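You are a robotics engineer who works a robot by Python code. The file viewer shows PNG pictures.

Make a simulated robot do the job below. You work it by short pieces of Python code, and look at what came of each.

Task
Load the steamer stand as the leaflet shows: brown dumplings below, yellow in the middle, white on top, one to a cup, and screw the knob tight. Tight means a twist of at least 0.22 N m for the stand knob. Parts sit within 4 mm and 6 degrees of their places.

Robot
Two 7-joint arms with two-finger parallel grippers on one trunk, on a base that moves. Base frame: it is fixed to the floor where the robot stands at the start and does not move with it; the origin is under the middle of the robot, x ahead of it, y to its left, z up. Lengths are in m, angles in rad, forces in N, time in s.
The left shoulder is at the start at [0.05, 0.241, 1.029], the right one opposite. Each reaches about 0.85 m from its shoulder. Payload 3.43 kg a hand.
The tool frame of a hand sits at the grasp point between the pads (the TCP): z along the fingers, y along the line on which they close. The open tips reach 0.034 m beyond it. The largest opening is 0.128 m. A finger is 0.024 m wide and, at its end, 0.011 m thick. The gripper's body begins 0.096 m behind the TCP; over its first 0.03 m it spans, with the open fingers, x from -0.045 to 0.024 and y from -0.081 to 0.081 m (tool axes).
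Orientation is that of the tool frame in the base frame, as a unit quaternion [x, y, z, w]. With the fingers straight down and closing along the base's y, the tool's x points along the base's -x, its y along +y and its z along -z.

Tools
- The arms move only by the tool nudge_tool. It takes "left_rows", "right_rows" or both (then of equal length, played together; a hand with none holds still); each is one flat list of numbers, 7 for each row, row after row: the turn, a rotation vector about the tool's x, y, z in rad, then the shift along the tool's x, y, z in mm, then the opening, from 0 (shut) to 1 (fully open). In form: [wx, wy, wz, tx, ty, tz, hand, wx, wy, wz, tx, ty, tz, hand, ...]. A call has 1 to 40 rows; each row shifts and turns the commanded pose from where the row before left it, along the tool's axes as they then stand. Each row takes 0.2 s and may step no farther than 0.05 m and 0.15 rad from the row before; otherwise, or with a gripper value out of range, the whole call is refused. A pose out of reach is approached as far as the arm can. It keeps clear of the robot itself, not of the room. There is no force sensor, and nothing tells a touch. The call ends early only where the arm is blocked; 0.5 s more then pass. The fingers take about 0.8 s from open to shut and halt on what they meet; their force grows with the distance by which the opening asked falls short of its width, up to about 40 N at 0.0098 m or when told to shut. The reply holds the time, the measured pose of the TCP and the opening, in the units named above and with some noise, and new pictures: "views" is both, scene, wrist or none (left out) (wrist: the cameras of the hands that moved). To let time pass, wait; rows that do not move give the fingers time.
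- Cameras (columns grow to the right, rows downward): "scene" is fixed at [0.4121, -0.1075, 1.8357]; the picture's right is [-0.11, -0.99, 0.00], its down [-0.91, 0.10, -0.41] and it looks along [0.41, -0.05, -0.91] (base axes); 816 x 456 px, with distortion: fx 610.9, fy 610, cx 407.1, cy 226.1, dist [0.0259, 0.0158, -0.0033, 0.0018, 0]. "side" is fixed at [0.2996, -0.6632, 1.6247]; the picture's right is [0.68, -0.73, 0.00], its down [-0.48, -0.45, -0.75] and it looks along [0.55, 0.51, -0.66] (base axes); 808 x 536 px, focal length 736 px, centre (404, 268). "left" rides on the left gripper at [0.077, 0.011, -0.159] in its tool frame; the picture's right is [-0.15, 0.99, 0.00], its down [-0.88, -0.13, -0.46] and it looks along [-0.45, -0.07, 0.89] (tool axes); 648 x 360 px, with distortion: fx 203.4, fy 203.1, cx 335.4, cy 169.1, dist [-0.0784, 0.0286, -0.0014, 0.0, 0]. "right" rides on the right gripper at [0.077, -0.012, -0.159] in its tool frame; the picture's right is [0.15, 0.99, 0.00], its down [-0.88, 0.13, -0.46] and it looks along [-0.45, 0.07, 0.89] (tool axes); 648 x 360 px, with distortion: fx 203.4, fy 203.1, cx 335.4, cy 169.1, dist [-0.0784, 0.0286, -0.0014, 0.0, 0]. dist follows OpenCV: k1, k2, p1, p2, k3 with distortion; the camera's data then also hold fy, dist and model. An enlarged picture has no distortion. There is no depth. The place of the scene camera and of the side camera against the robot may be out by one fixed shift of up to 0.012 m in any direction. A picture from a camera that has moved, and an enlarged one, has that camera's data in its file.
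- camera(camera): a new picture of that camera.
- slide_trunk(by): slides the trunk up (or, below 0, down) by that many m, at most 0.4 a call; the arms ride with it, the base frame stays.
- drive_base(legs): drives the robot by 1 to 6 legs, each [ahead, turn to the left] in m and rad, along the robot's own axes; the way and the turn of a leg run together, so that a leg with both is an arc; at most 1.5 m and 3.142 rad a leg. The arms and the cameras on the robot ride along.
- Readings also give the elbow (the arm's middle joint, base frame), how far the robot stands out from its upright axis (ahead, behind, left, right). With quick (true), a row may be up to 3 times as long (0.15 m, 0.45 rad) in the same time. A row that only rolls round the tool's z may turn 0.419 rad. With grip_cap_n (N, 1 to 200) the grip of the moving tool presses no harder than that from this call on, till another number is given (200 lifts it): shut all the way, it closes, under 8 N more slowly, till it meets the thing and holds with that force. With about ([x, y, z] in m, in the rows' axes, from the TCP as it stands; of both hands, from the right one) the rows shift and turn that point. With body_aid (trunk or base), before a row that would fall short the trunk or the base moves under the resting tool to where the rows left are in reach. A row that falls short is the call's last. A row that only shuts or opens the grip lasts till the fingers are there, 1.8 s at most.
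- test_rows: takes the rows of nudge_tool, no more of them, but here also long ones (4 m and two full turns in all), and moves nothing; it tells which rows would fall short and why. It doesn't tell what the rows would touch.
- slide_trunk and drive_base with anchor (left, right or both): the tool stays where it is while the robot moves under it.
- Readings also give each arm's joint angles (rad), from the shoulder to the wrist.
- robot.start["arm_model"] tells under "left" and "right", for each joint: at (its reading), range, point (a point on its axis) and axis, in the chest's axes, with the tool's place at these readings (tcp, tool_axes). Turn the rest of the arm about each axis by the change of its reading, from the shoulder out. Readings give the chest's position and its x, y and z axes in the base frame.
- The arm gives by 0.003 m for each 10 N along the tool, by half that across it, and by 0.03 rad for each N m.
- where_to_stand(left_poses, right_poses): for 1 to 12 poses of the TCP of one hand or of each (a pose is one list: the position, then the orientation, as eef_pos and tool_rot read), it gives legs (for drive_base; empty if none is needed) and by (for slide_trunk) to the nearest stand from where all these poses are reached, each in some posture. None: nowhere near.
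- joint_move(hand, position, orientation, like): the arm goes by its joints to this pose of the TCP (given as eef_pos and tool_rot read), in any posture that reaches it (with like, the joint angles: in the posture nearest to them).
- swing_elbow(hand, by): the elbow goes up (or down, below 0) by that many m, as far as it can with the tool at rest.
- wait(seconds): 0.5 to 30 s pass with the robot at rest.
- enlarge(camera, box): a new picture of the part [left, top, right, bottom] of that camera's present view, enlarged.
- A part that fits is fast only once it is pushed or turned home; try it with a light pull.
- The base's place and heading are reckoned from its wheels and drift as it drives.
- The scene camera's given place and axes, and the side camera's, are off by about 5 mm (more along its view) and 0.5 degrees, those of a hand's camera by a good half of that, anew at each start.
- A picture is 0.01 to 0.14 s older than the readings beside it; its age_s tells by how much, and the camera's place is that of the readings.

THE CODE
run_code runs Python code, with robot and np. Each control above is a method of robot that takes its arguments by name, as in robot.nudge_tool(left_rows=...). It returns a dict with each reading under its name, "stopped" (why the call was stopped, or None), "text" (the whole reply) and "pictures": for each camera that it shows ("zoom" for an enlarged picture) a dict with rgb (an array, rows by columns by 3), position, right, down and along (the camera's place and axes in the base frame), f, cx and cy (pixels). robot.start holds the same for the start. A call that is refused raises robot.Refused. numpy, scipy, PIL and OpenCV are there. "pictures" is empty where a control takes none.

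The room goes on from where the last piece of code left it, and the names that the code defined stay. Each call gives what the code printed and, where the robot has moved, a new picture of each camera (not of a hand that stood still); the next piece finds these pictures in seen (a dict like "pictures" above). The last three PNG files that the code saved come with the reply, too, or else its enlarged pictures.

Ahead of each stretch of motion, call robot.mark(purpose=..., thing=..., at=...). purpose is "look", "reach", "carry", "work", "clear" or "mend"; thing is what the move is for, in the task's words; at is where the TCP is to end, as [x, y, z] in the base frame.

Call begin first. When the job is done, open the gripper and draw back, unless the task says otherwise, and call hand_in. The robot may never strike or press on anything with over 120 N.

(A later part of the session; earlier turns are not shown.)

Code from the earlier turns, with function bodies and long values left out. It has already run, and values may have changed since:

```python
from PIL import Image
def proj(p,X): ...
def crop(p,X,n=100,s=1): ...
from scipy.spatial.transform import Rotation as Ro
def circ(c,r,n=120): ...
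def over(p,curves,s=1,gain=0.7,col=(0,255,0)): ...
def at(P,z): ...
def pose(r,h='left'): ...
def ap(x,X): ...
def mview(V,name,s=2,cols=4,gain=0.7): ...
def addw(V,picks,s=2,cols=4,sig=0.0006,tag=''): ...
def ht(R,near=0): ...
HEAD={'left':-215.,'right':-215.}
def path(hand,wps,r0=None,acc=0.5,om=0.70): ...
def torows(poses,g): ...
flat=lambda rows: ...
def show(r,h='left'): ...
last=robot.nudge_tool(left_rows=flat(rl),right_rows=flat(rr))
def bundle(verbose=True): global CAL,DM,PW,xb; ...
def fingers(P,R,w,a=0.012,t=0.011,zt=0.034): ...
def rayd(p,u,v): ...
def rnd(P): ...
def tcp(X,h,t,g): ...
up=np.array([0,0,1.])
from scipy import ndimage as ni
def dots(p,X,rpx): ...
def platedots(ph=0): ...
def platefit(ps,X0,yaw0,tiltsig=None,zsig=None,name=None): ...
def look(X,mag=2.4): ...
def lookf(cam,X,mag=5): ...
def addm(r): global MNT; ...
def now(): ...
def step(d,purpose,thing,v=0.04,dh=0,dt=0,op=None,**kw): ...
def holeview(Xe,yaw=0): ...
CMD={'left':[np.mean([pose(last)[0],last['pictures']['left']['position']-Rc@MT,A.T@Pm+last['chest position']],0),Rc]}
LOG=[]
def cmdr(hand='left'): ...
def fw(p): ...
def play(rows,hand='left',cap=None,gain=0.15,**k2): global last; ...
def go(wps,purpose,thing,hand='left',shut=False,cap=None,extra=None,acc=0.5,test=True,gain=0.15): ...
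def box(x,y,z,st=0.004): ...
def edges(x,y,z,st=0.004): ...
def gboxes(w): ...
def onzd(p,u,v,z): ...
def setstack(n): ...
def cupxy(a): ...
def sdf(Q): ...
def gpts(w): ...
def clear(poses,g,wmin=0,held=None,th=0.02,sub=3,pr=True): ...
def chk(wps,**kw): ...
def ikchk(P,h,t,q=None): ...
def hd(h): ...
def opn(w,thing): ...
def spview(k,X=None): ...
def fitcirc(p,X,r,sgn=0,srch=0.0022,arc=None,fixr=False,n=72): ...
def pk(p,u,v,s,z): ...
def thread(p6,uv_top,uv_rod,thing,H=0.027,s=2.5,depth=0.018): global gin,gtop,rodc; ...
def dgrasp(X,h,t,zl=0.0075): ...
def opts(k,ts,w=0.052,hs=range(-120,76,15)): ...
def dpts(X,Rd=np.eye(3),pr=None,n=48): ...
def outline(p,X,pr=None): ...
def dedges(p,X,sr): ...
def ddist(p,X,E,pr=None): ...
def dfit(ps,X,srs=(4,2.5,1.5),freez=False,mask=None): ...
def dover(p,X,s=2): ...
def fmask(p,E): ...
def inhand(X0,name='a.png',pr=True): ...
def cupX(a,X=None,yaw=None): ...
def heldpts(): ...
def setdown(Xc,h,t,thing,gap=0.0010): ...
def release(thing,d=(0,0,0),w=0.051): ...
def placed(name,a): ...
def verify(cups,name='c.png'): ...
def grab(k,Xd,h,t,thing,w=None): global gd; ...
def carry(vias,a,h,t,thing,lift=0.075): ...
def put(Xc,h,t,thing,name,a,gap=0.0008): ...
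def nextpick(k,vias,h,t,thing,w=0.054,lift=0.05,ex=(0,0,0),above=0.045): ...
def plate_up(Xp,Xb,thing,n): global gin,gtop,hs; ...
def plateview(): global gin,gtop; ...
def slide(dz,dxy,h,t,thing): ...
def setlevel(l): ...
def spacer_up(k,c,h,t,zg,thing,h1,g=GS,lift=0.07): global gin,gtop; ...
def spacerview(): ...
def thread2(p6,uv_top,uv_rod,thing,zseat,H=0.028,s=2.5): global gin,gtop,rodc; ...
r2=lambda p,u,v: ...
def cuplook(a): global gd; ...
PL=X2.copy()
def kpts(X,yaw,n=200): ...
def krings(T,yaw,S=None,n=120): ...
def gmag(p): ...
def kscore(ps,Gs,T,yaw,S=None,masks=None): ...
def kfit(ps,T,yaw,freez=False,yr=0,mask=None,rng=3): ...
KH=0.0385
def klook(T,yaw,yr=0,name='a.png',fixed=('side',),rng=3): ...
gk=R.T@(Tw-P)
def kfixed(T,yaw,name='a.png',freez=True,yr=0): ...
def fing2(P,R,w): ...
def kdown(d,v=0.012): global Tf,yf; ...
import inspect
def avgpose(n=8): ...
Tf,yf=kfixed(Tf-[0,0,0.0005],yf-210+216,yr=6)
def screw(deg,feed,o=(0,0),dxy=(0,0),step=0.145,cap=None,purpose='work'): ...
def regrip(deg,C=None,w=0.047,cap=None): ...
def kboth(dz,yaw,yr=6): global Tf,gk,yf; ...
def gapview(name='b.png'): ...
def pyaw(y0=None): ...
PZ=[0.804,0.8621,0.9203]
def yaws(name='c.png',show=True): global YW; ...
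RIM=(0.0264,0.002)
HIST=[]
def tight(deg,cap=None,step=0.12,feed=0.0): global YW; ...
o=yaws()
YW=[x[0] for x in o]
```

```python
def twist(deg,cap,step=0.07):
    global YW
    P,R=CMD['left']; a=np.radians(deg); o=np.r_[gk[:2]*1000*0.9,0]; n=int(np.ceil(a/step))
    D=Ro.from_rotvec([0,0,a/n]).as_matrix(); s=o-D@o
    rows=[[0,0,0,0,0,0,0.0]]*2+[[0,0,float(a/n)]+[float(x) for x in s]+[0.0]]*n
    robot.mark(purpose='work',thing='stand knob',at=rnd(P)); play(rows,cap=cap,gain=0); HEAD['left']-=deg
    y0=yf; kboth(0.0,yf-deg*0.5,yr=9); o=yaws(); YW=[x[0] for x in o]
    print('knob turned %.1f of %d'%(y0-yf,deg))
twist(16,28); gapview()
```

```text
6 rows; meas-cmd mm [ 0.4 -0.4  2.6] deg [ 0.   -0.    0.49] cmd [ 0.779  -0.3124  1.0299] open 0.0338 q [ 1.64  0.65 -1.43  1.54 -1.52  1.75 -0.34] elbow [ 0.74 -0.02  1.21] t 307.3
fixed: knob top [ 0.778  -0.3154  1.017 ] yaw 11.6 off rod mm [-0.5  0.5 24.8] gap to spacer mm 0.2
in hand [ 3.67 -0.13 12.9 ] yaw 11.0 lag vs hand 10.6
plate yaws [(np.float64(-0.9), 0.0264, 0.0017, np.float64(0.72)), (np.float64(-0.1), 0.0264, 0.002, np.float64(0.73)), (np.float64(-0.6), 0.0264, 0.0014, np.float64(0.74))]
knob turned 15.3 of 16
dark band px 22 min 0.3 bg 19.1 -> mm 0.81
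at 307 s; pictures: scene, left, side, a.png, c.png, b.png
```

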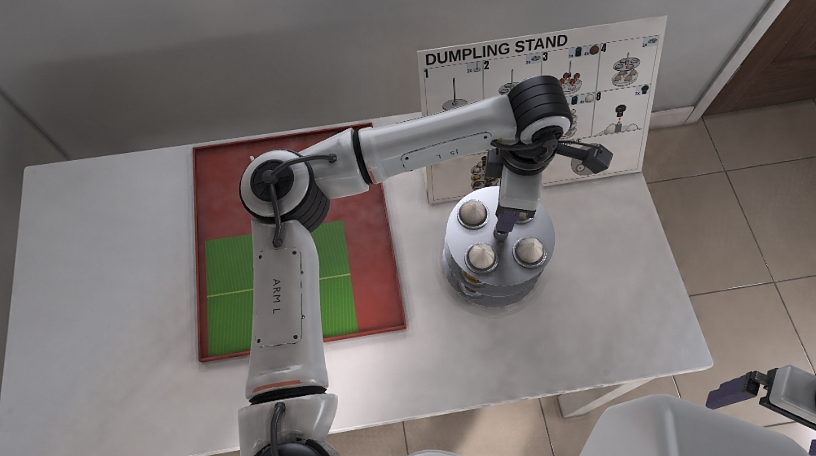

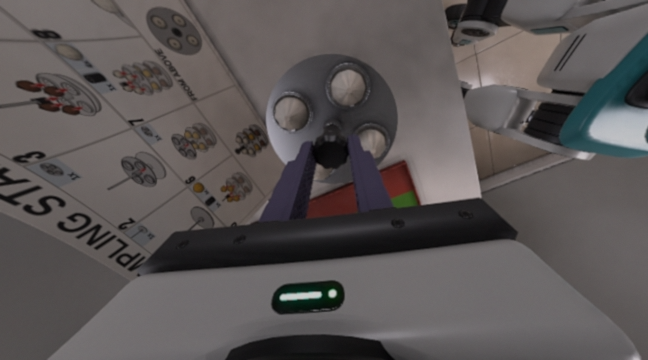

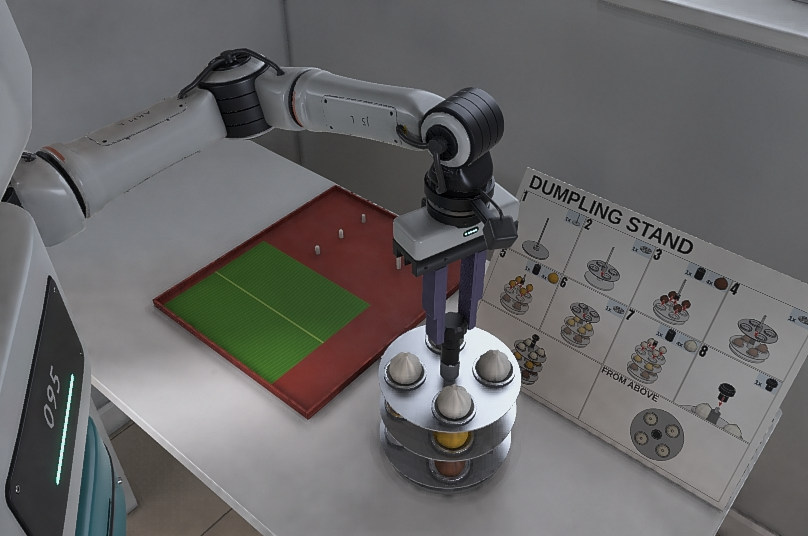

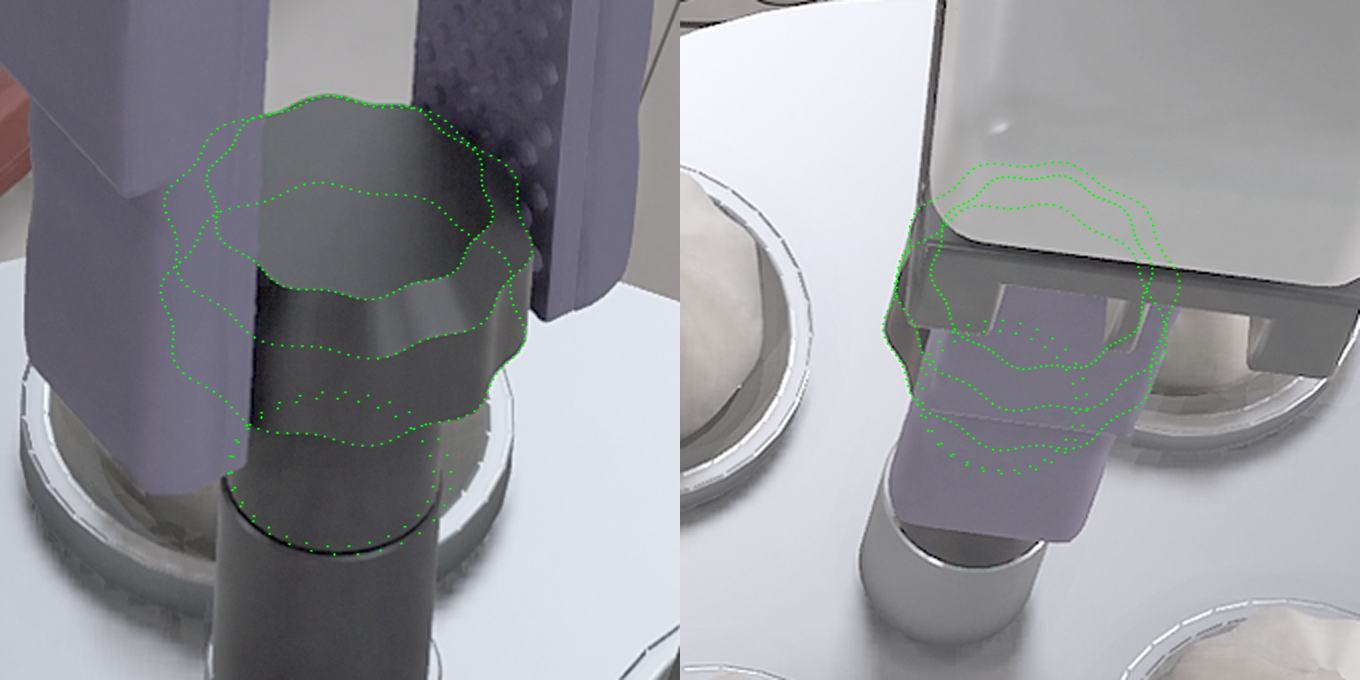

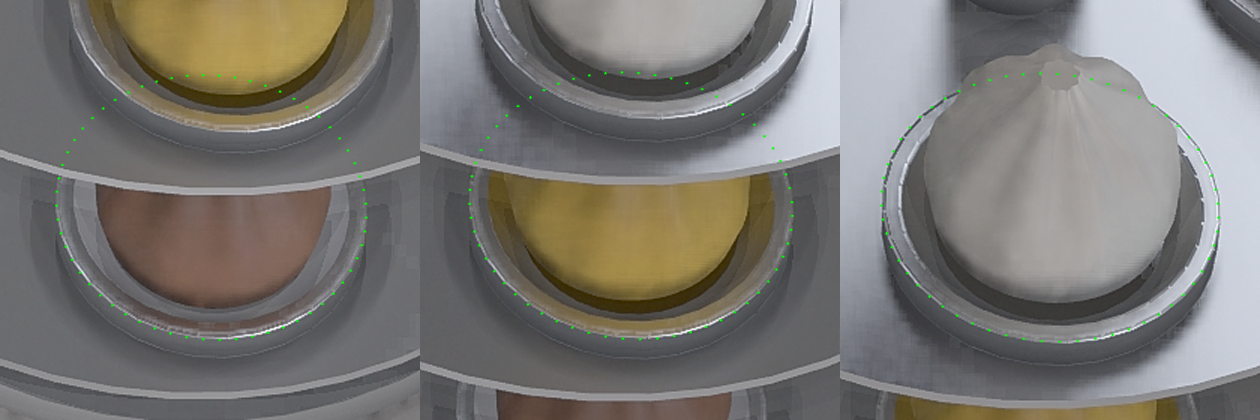

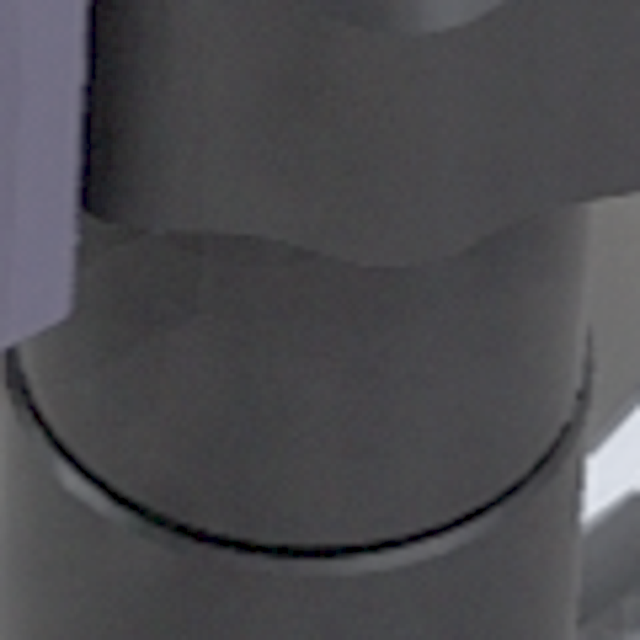

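```python
q_b=np.array(last['left_joint angles']); Pb,Rb=pose(last,'left')
Xs=[cupX(a)+0.006*up for a in (225,315,135)]
def snap():
    return [robot.enlarge(camera='left',box=b)['pictures']['zoom'] for b in ([0,0,324,180],[324,0,648,180],[162,20,486,200])]
S0=snap(); yf0=yf
P,R=CMD['left']; robot.mark(purpose='clear',thing='stand knob',at=rnd(P)); play([[0,0,0,0,0,0,0.06/0.128]],gain=0)
S1=snap(); q_a=np.array(last['left_joint angles']); Pa,Ra=pose(last,'left')
print('dq',(q_a-q_b).round(4)); print('rot deg',np.degrees(Ro.from_matrix(Ra@Rb.T).as_rotvec()).round(2),'shift mm',((Pa-Pb)*1000).round(1))
Tf,yf=kfixed(Tf,yf,yr=3); print('knob moved deg %.1f'%(yf-yf0))
Image.fromarray(np.vstack([np.hstack([s['rgb'] for s in S]) for S in (S0,S1)])).save('b.png')
```

```text
1 rows; meas-cmd mm [ 0.4 -0.4  2.3] deg [ 0.09  0.07 -0.41] cmd [ 0.779  -0.3124  1.0299] open 0.0597 q [ 1.64  0.65 -1.43  1.54 -1.52  1.75 -0.36] elbow [ 0.74 -0.02  1.21] t 308.3
dq [ 0.     0.     0.     0.     0.     0.002 -0.014]
rot deg [ 0.09  0.07 -0.89] shift mm [ 0.5 -0.2 -0.1]
fixed: knob top [ 0.7784 -0.3151  1.0164] yaw 10.6 off rod mm [-0.1  0.8 24.3] gap to spacer mm -0.4
knob moved deg -1.1
at 308 s; pictures: scene, left, side, a.png, b.png
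```

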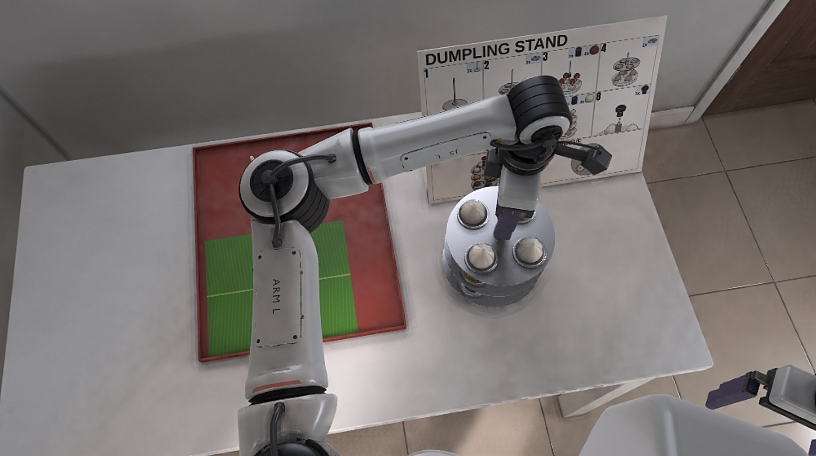

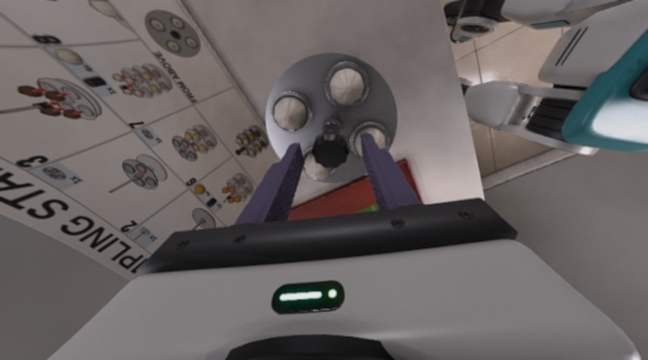

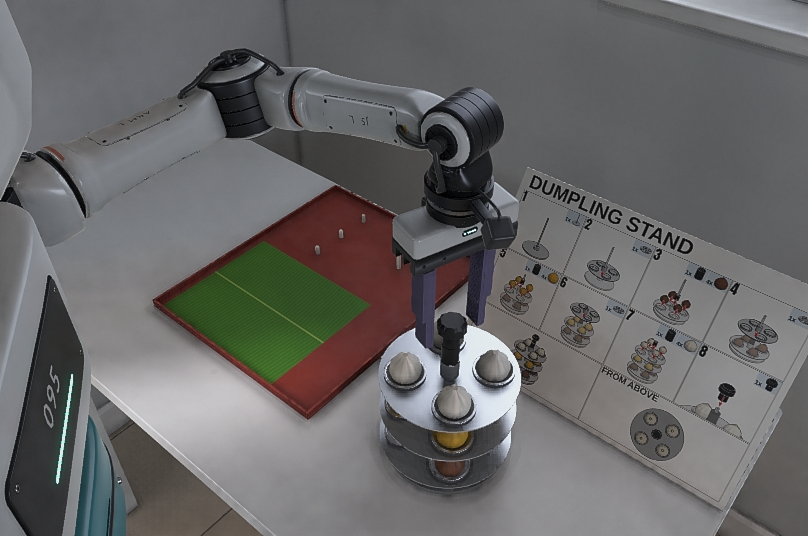

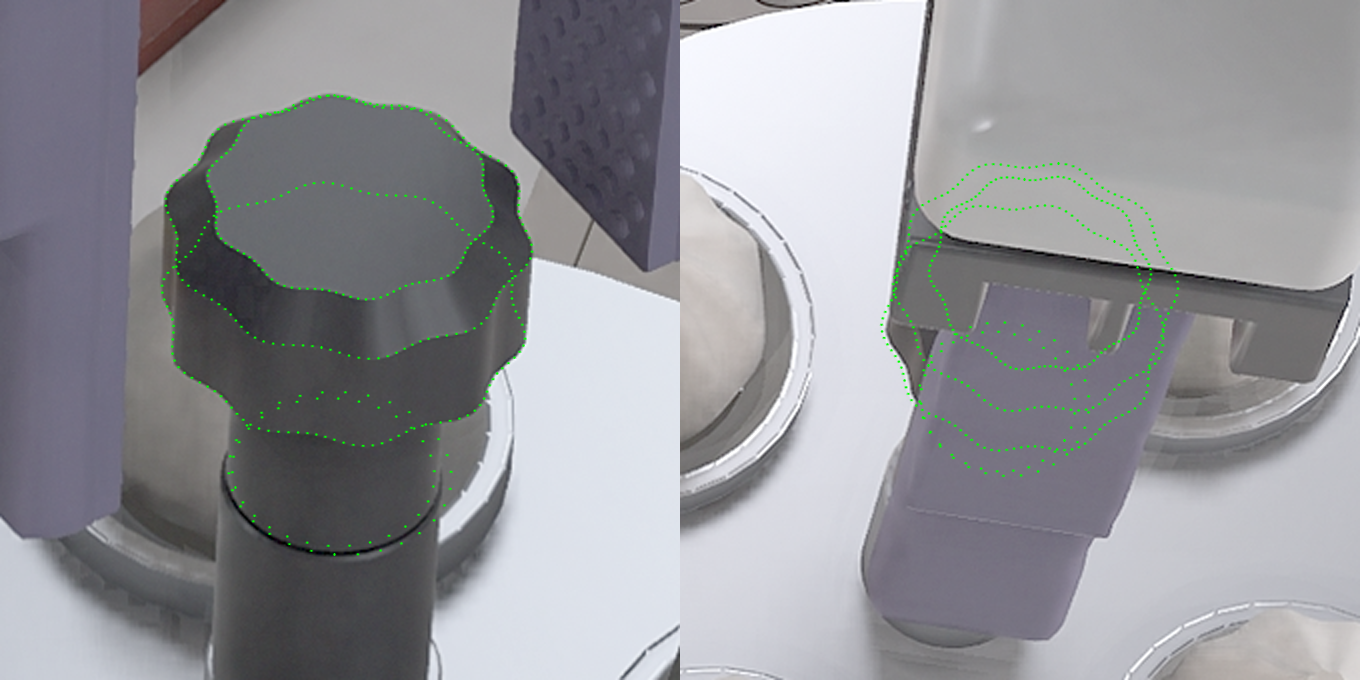

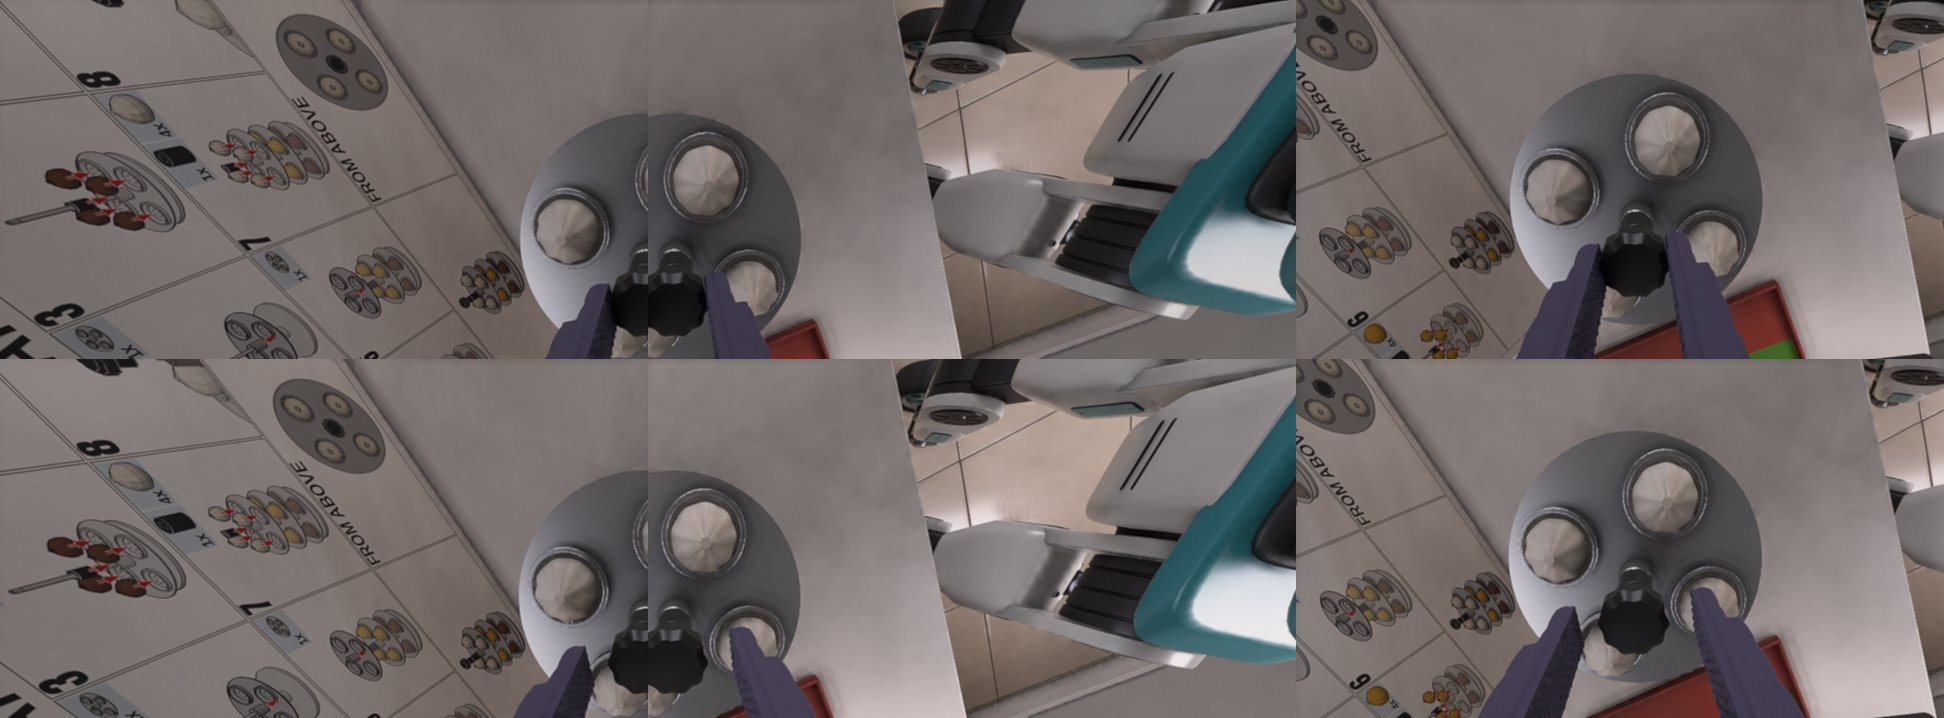

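```python
P,R=CMD['left']; h=HEAD['left']
wps=[(P+[0,0,0.075],h,0,0.15,0.025,0.075),(np.array([0.70,-0.13,1.13]),h,0,0.25,0,0.128)]
go(wps,'clear','stand knob')
print(last['text'])
```

```text
9 rows; meas-cmd mm [2.9 1.  3.1] deg [ 0.04 -0.25 -0.41] cmd [ 0.7  -0.13  1.13] open 0.1279 q [ 2.03  1.18 -1.46  2.07 -1.14  1.95 -0.27] elbow [0.69 0.15 1.25] t 310.5
time_s: 310.5
left_eef_pos: [0.7033, -0.1291, 1.1344]
left_tool_rot: [-0.592, 0.806, -0.001, 0.002]
left_opening: 0.1279
left_joint angles: [2.033, 1.18, -1.457, 2.073, -1.136, 1.946, -0.271]
left_elbow: [0.6928, 0.1478, 1.2512]
right_eef_pos: [0.4414, -0.62, 0.96]
right_tool_rot: [0.3, 0.954, 0.002, 0.001]
right_opening: 0.1282
right_joint angles: [1.944, 0.97, -1.998, 2.018, -1.428, 1.379, -2.162]
right_elbow: [0.1634, -0.7088, 1.2526]
left joints allow a turn about the tool's z of: [2.618, -3.316]
trunk travel left (down, up): [-0.36, 0.041]
robot x, y, heading: [0.251, -0.1778, -0.618]
stands out: [0.456, 0.28, 0.584, 0.556]
chest position: [0.2523, -0.1771, 1.1889]
chest axes: [[0.816, -0.5781, 0.0002], [0.5781, 0.816, -0.0001], [-0.0001, 0.0002, 1.0]]
at 310 s; pictures: scene, left, side
```

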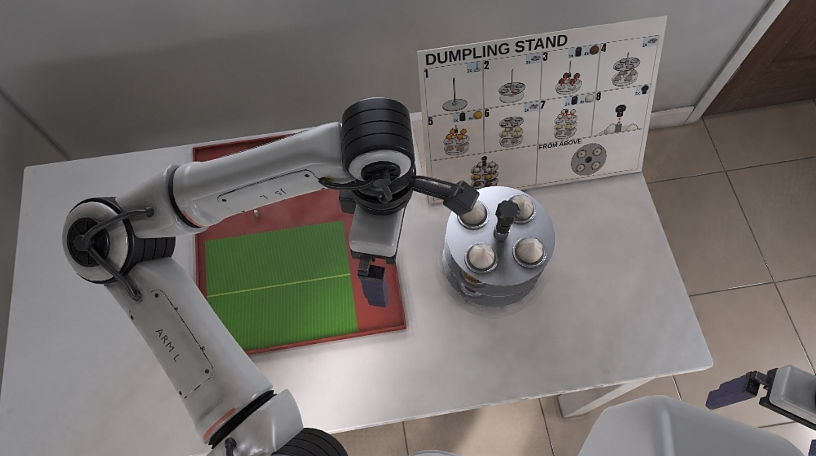

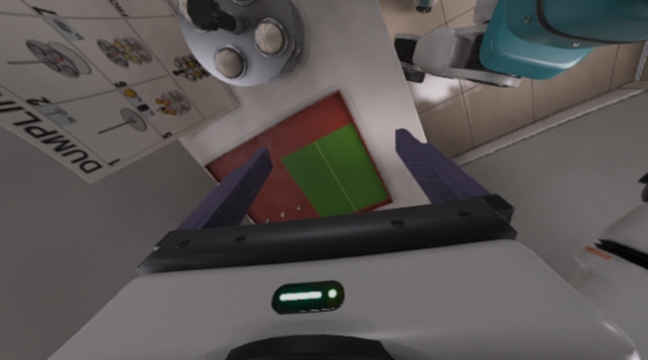

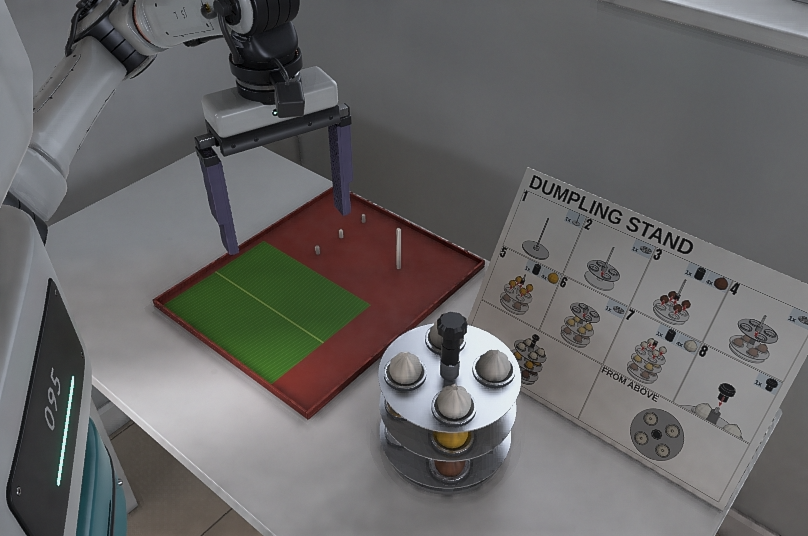

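```python
Tf,yf=kfixed(Tf,yf,yr=3,name='x.png')
o=yaws(name='x.png')
PL=np.array([Tf[0],Tf[1],PL[2]]); PYAW=-0.5
verify([315,135,45,225],name='c.png')
z1=robot.enlarge(camera='side',box=[330,290,570,510])['pictures']['zoom']['rgb']
z2=robot.enlarge(camera='left',box=[150,0,330,100])['pictures']['zoom']['rgb']
Image.fromarray((255*(z1/255.)**0.75).astype(np.uint8)).resize((int(z1.shape[1]*1.5),int(z1.shape[0]*1.5)),Image.BICUBIC).save('a.png')
z3=robot.enlarge(camera='side',box=[470,160,808,520])['pictures']['zoom']['rgb']
Image.fromarray((255*(z3/255.)**0.75).astype(np.uint8)).resize((int(z3.shape[1]*1.8),int(z3.shape[0]*1.8)),Image.BICUBIC).save('b.png')
import os; os.remove('x.png')
```

```text
fixed: knob top [ 0.7778 -0.3155  1.0171] yaw 10.8 off rod mm [-0.7  0.4 25. ] gap to spacer mm 0.3
plate yaws [(np.float64(-1.0), 0.0264, 0.002, np.float64(0.72)), (np.float64(-0.1), 0.0264, 0.0023, np.float64(0.73)), (np.float64(-0.7), 0.0264, 0.0014, np.float64(0.77))]
cup 315 off mm [-1.3  0.7 -0. ] q 0.02
cup 135 off mm [-2.7  2.2  0. ] q 0.01
cup 45 off mm [ 1.5 -0.6 -0. ] q 0.02
cup 225 off mm [-0.1  1.7 -0. ] q 0.02
at 310 s; pictures: c.png, a.png, b.png
```

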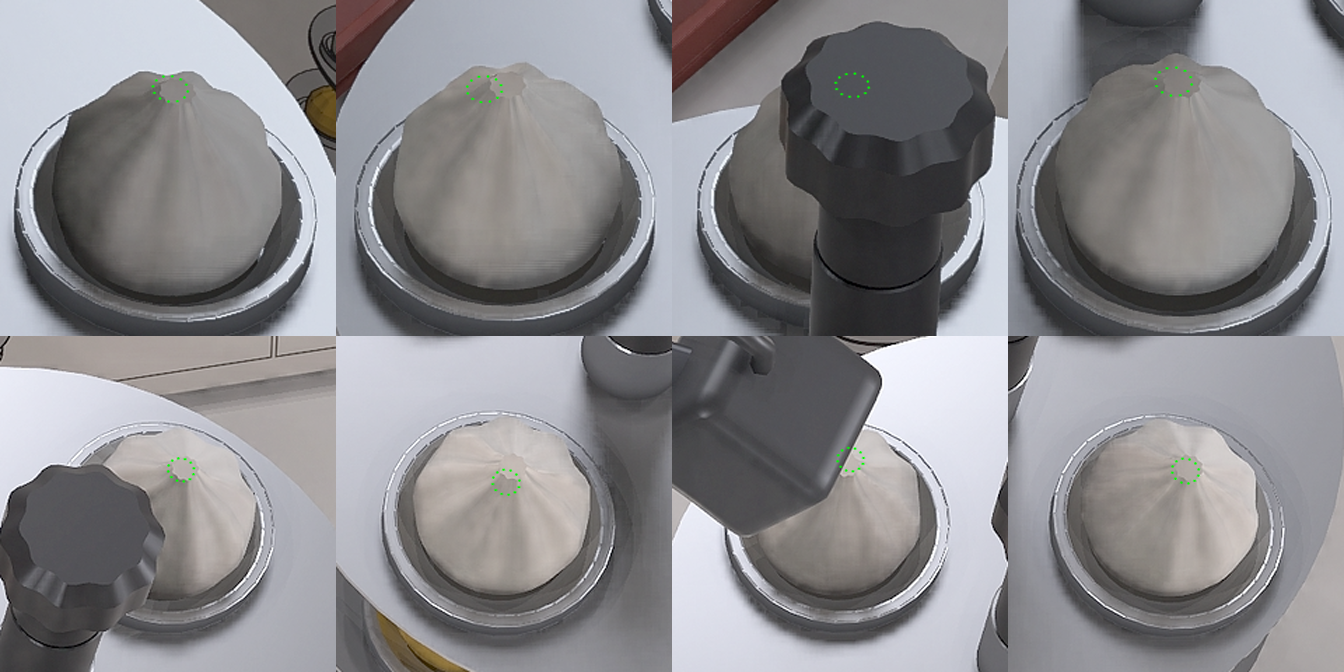

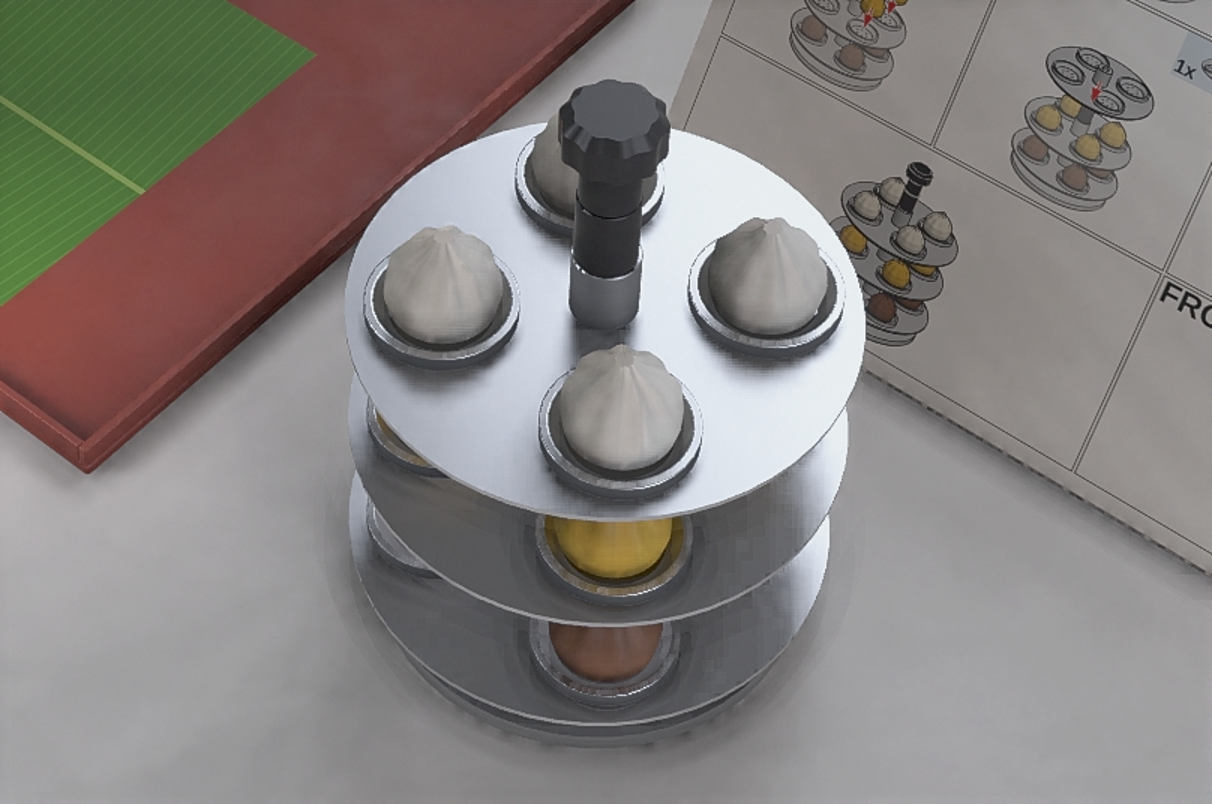

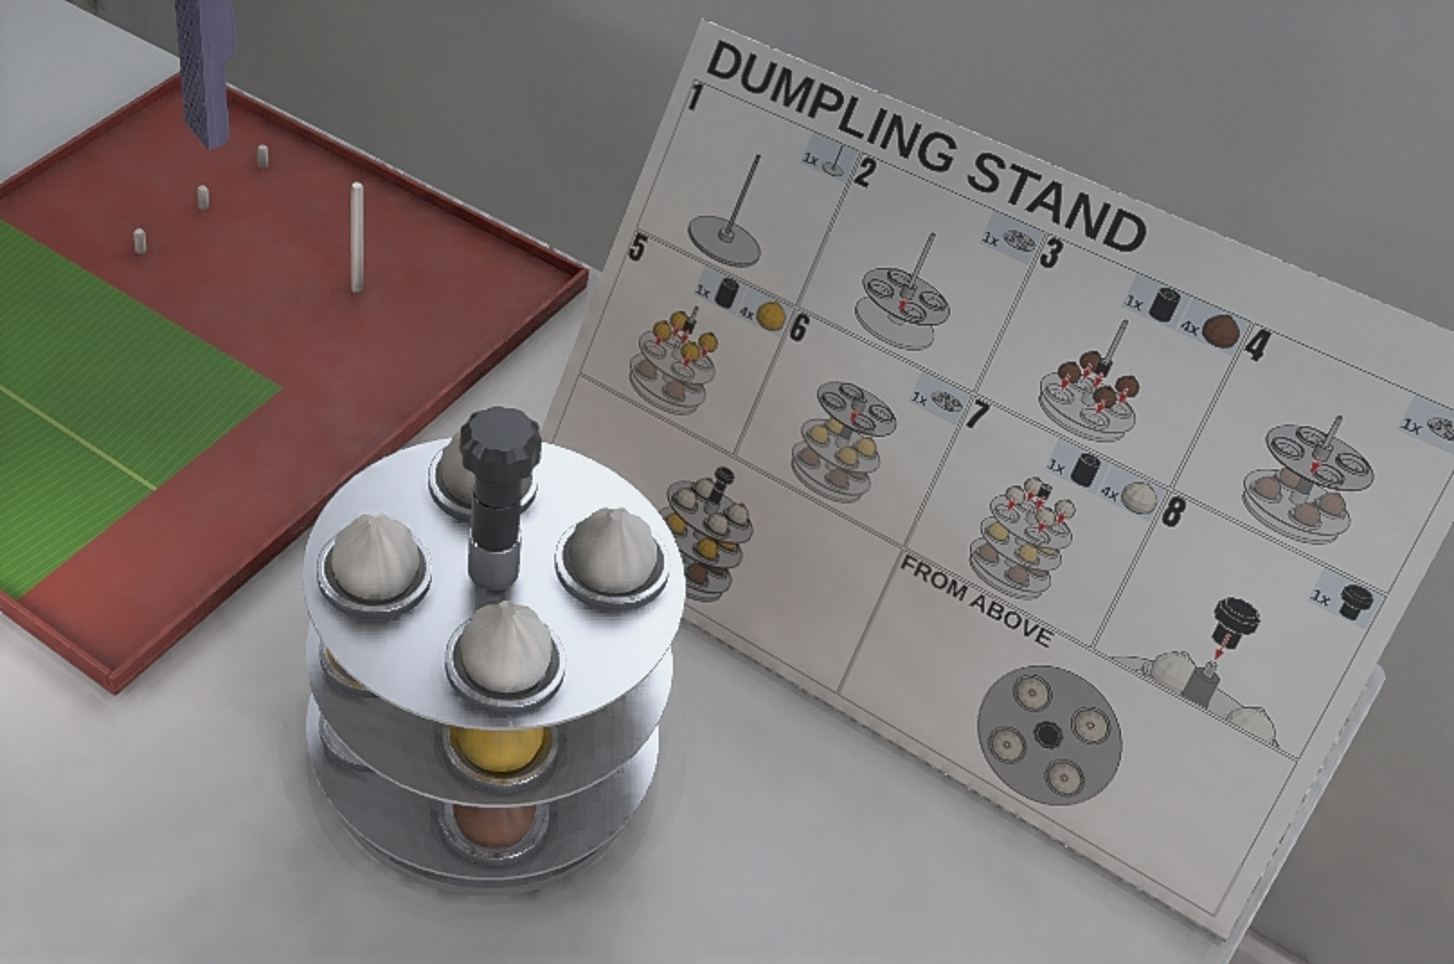

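```python
names=[n for n,v in list(globals().items()) if inspect.isfunction(v) and any(x in v.__code__.co_names for x in ('PZ','YW','RIM','HIST'))]
PZ=np.array([0,0.003,0.007,0.012,0.017,0.022,0.027,0.032,0.036])
verify([315,135,45,225],name='c.png')
X=np.array([0.778,-0.3155,0.88]); pw=robot.camera(camera='left')['pictures']['left']
z=robot.enlarge(camera='scene',box=[425,175,585,320])['pictures']['zoom']['rgb']; Image.fromarray(z).resize((z.shape[1]*2,z.shape[0]*2),Image.BICUBIC).save('a.png')
```

```text
cup 315 off mm [-0.9 -0.9  0. ] q 0.86
cup 135 off mm [ 0.6  0.  -0. ] q 0.93
cup 45 off mm [-4.2 -1.9  0. ] q 0.73
cup 225 off mm [ 0.6  0.4 -0. ] q 0.88
at 310 s; pictures: c.png, a.png
```

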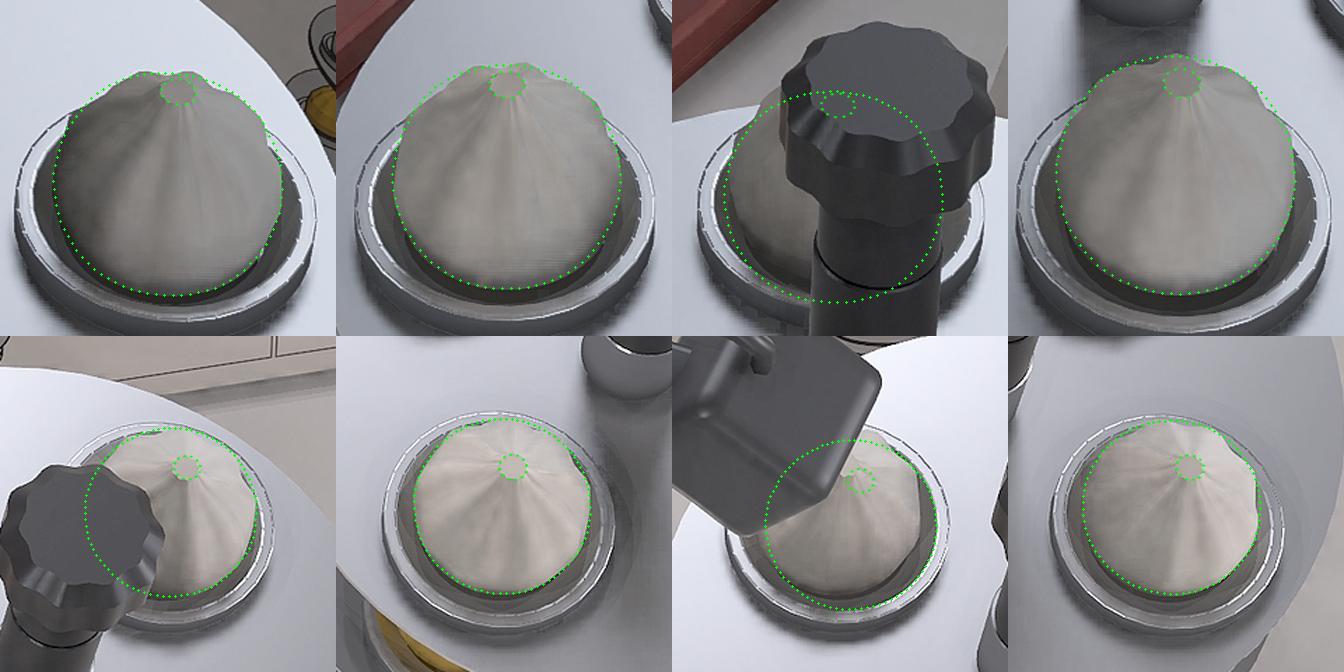

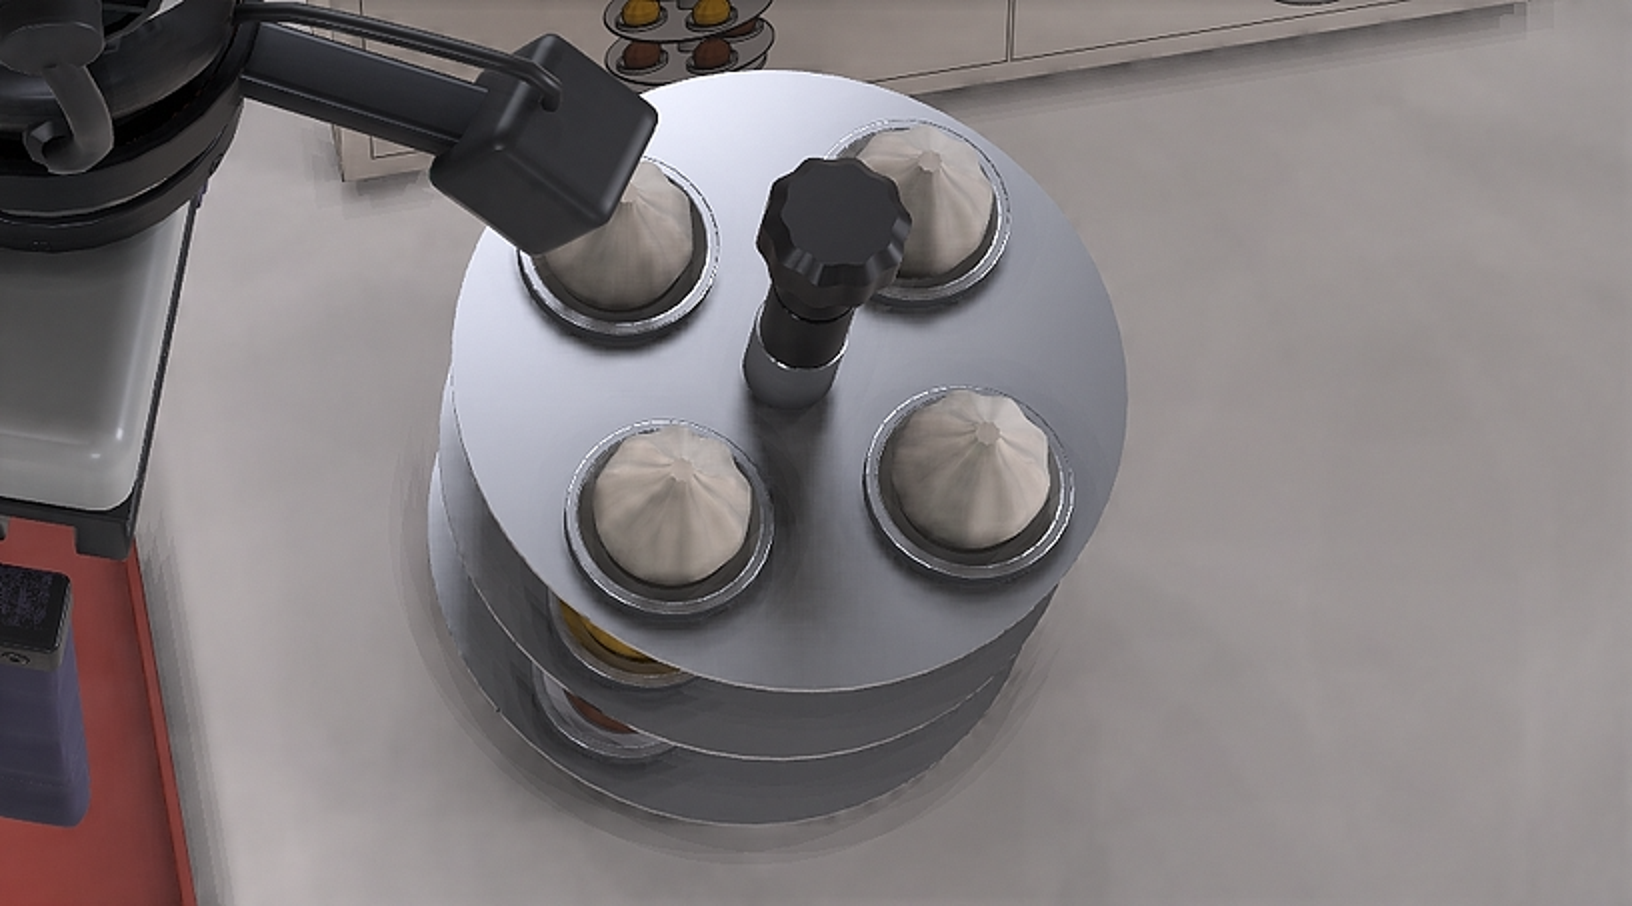

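```python
X=cupX(45); p=crop(look(X+0.012*up,6),X+0.012*up,130)
c,r,q=fitcirc(p,at(X,PL[2]+0.0097),0.0264,srch=0.0015,fixr=True); Xf,qf=dfit([p],at(c,X[2]),srs=(3,2,1.2))
print('rim',c,q,'dumpling off rim mm',((Xf-c)*1000).round(1)[:2],'q %.2f'%qf)
Image.fromarray(np.hstack([over(p,[circ(c,r,60)],2.5),dover(p,Xf,2.5)])).save('a.png')
```

```text
rim [ 0.8175 -0.2766  0.93  ] 0.6805555555555556 dumpling off rim mm [-2.4 -1.1] q 0.83
at 310 s; pictures: a.png
```

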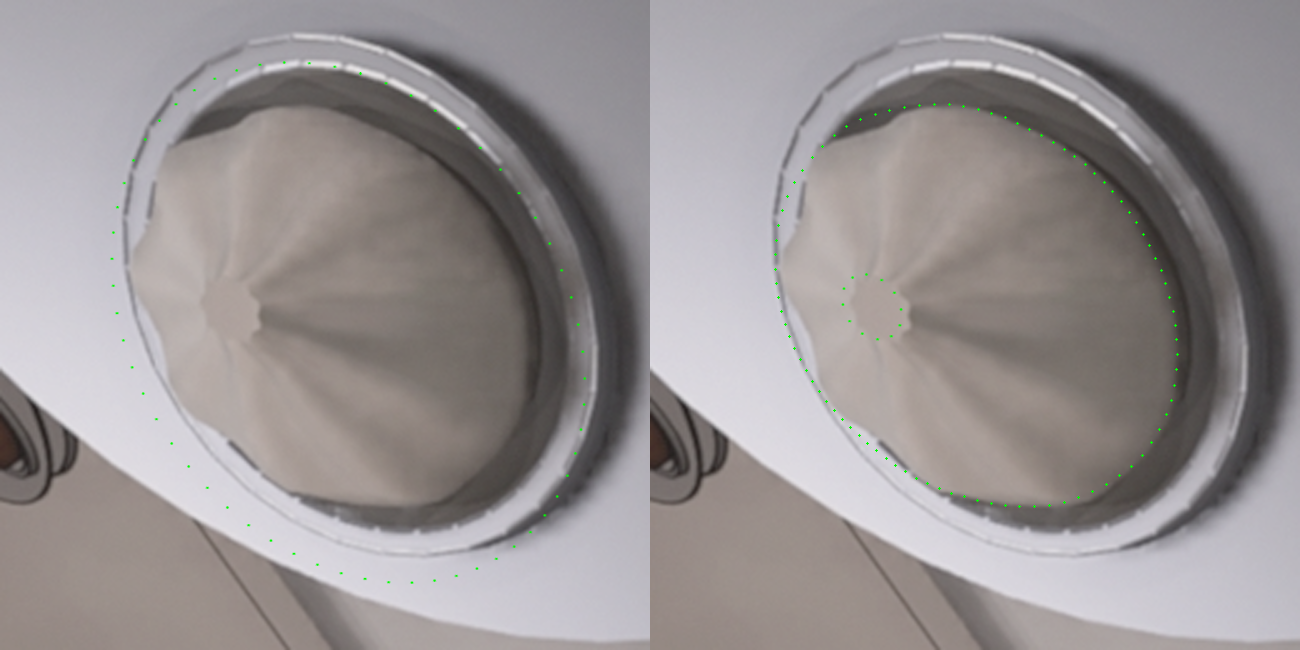

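```python
c,r,q=fitcirc(p,at(Xf,PL[2]+0.0097),0.0264,srch=0.0012,fixr=True)
print('rim',c,q,'dumpling off rim mm',((Xf-c)*1000).round(1)[:2])
Image.fromarray(over(p,[circ(c,r,60)],2.5)).save('a.png')
```

```text
rim [ 0.8146 -0.2782  0.93  ] 0.8888888888888888 dumpling off rim mm [0.6 0.6]
at 310 s; pictures: a.png
```

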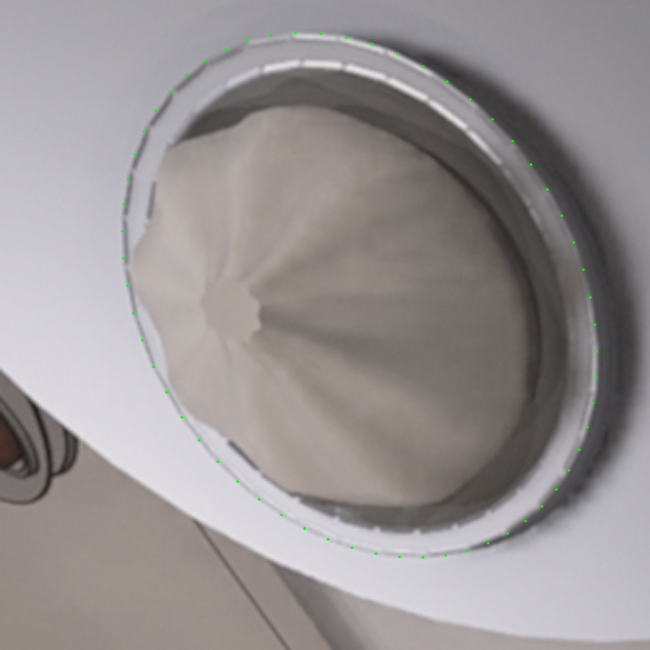

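Request:
hand_in()

```text
Handed in.
```

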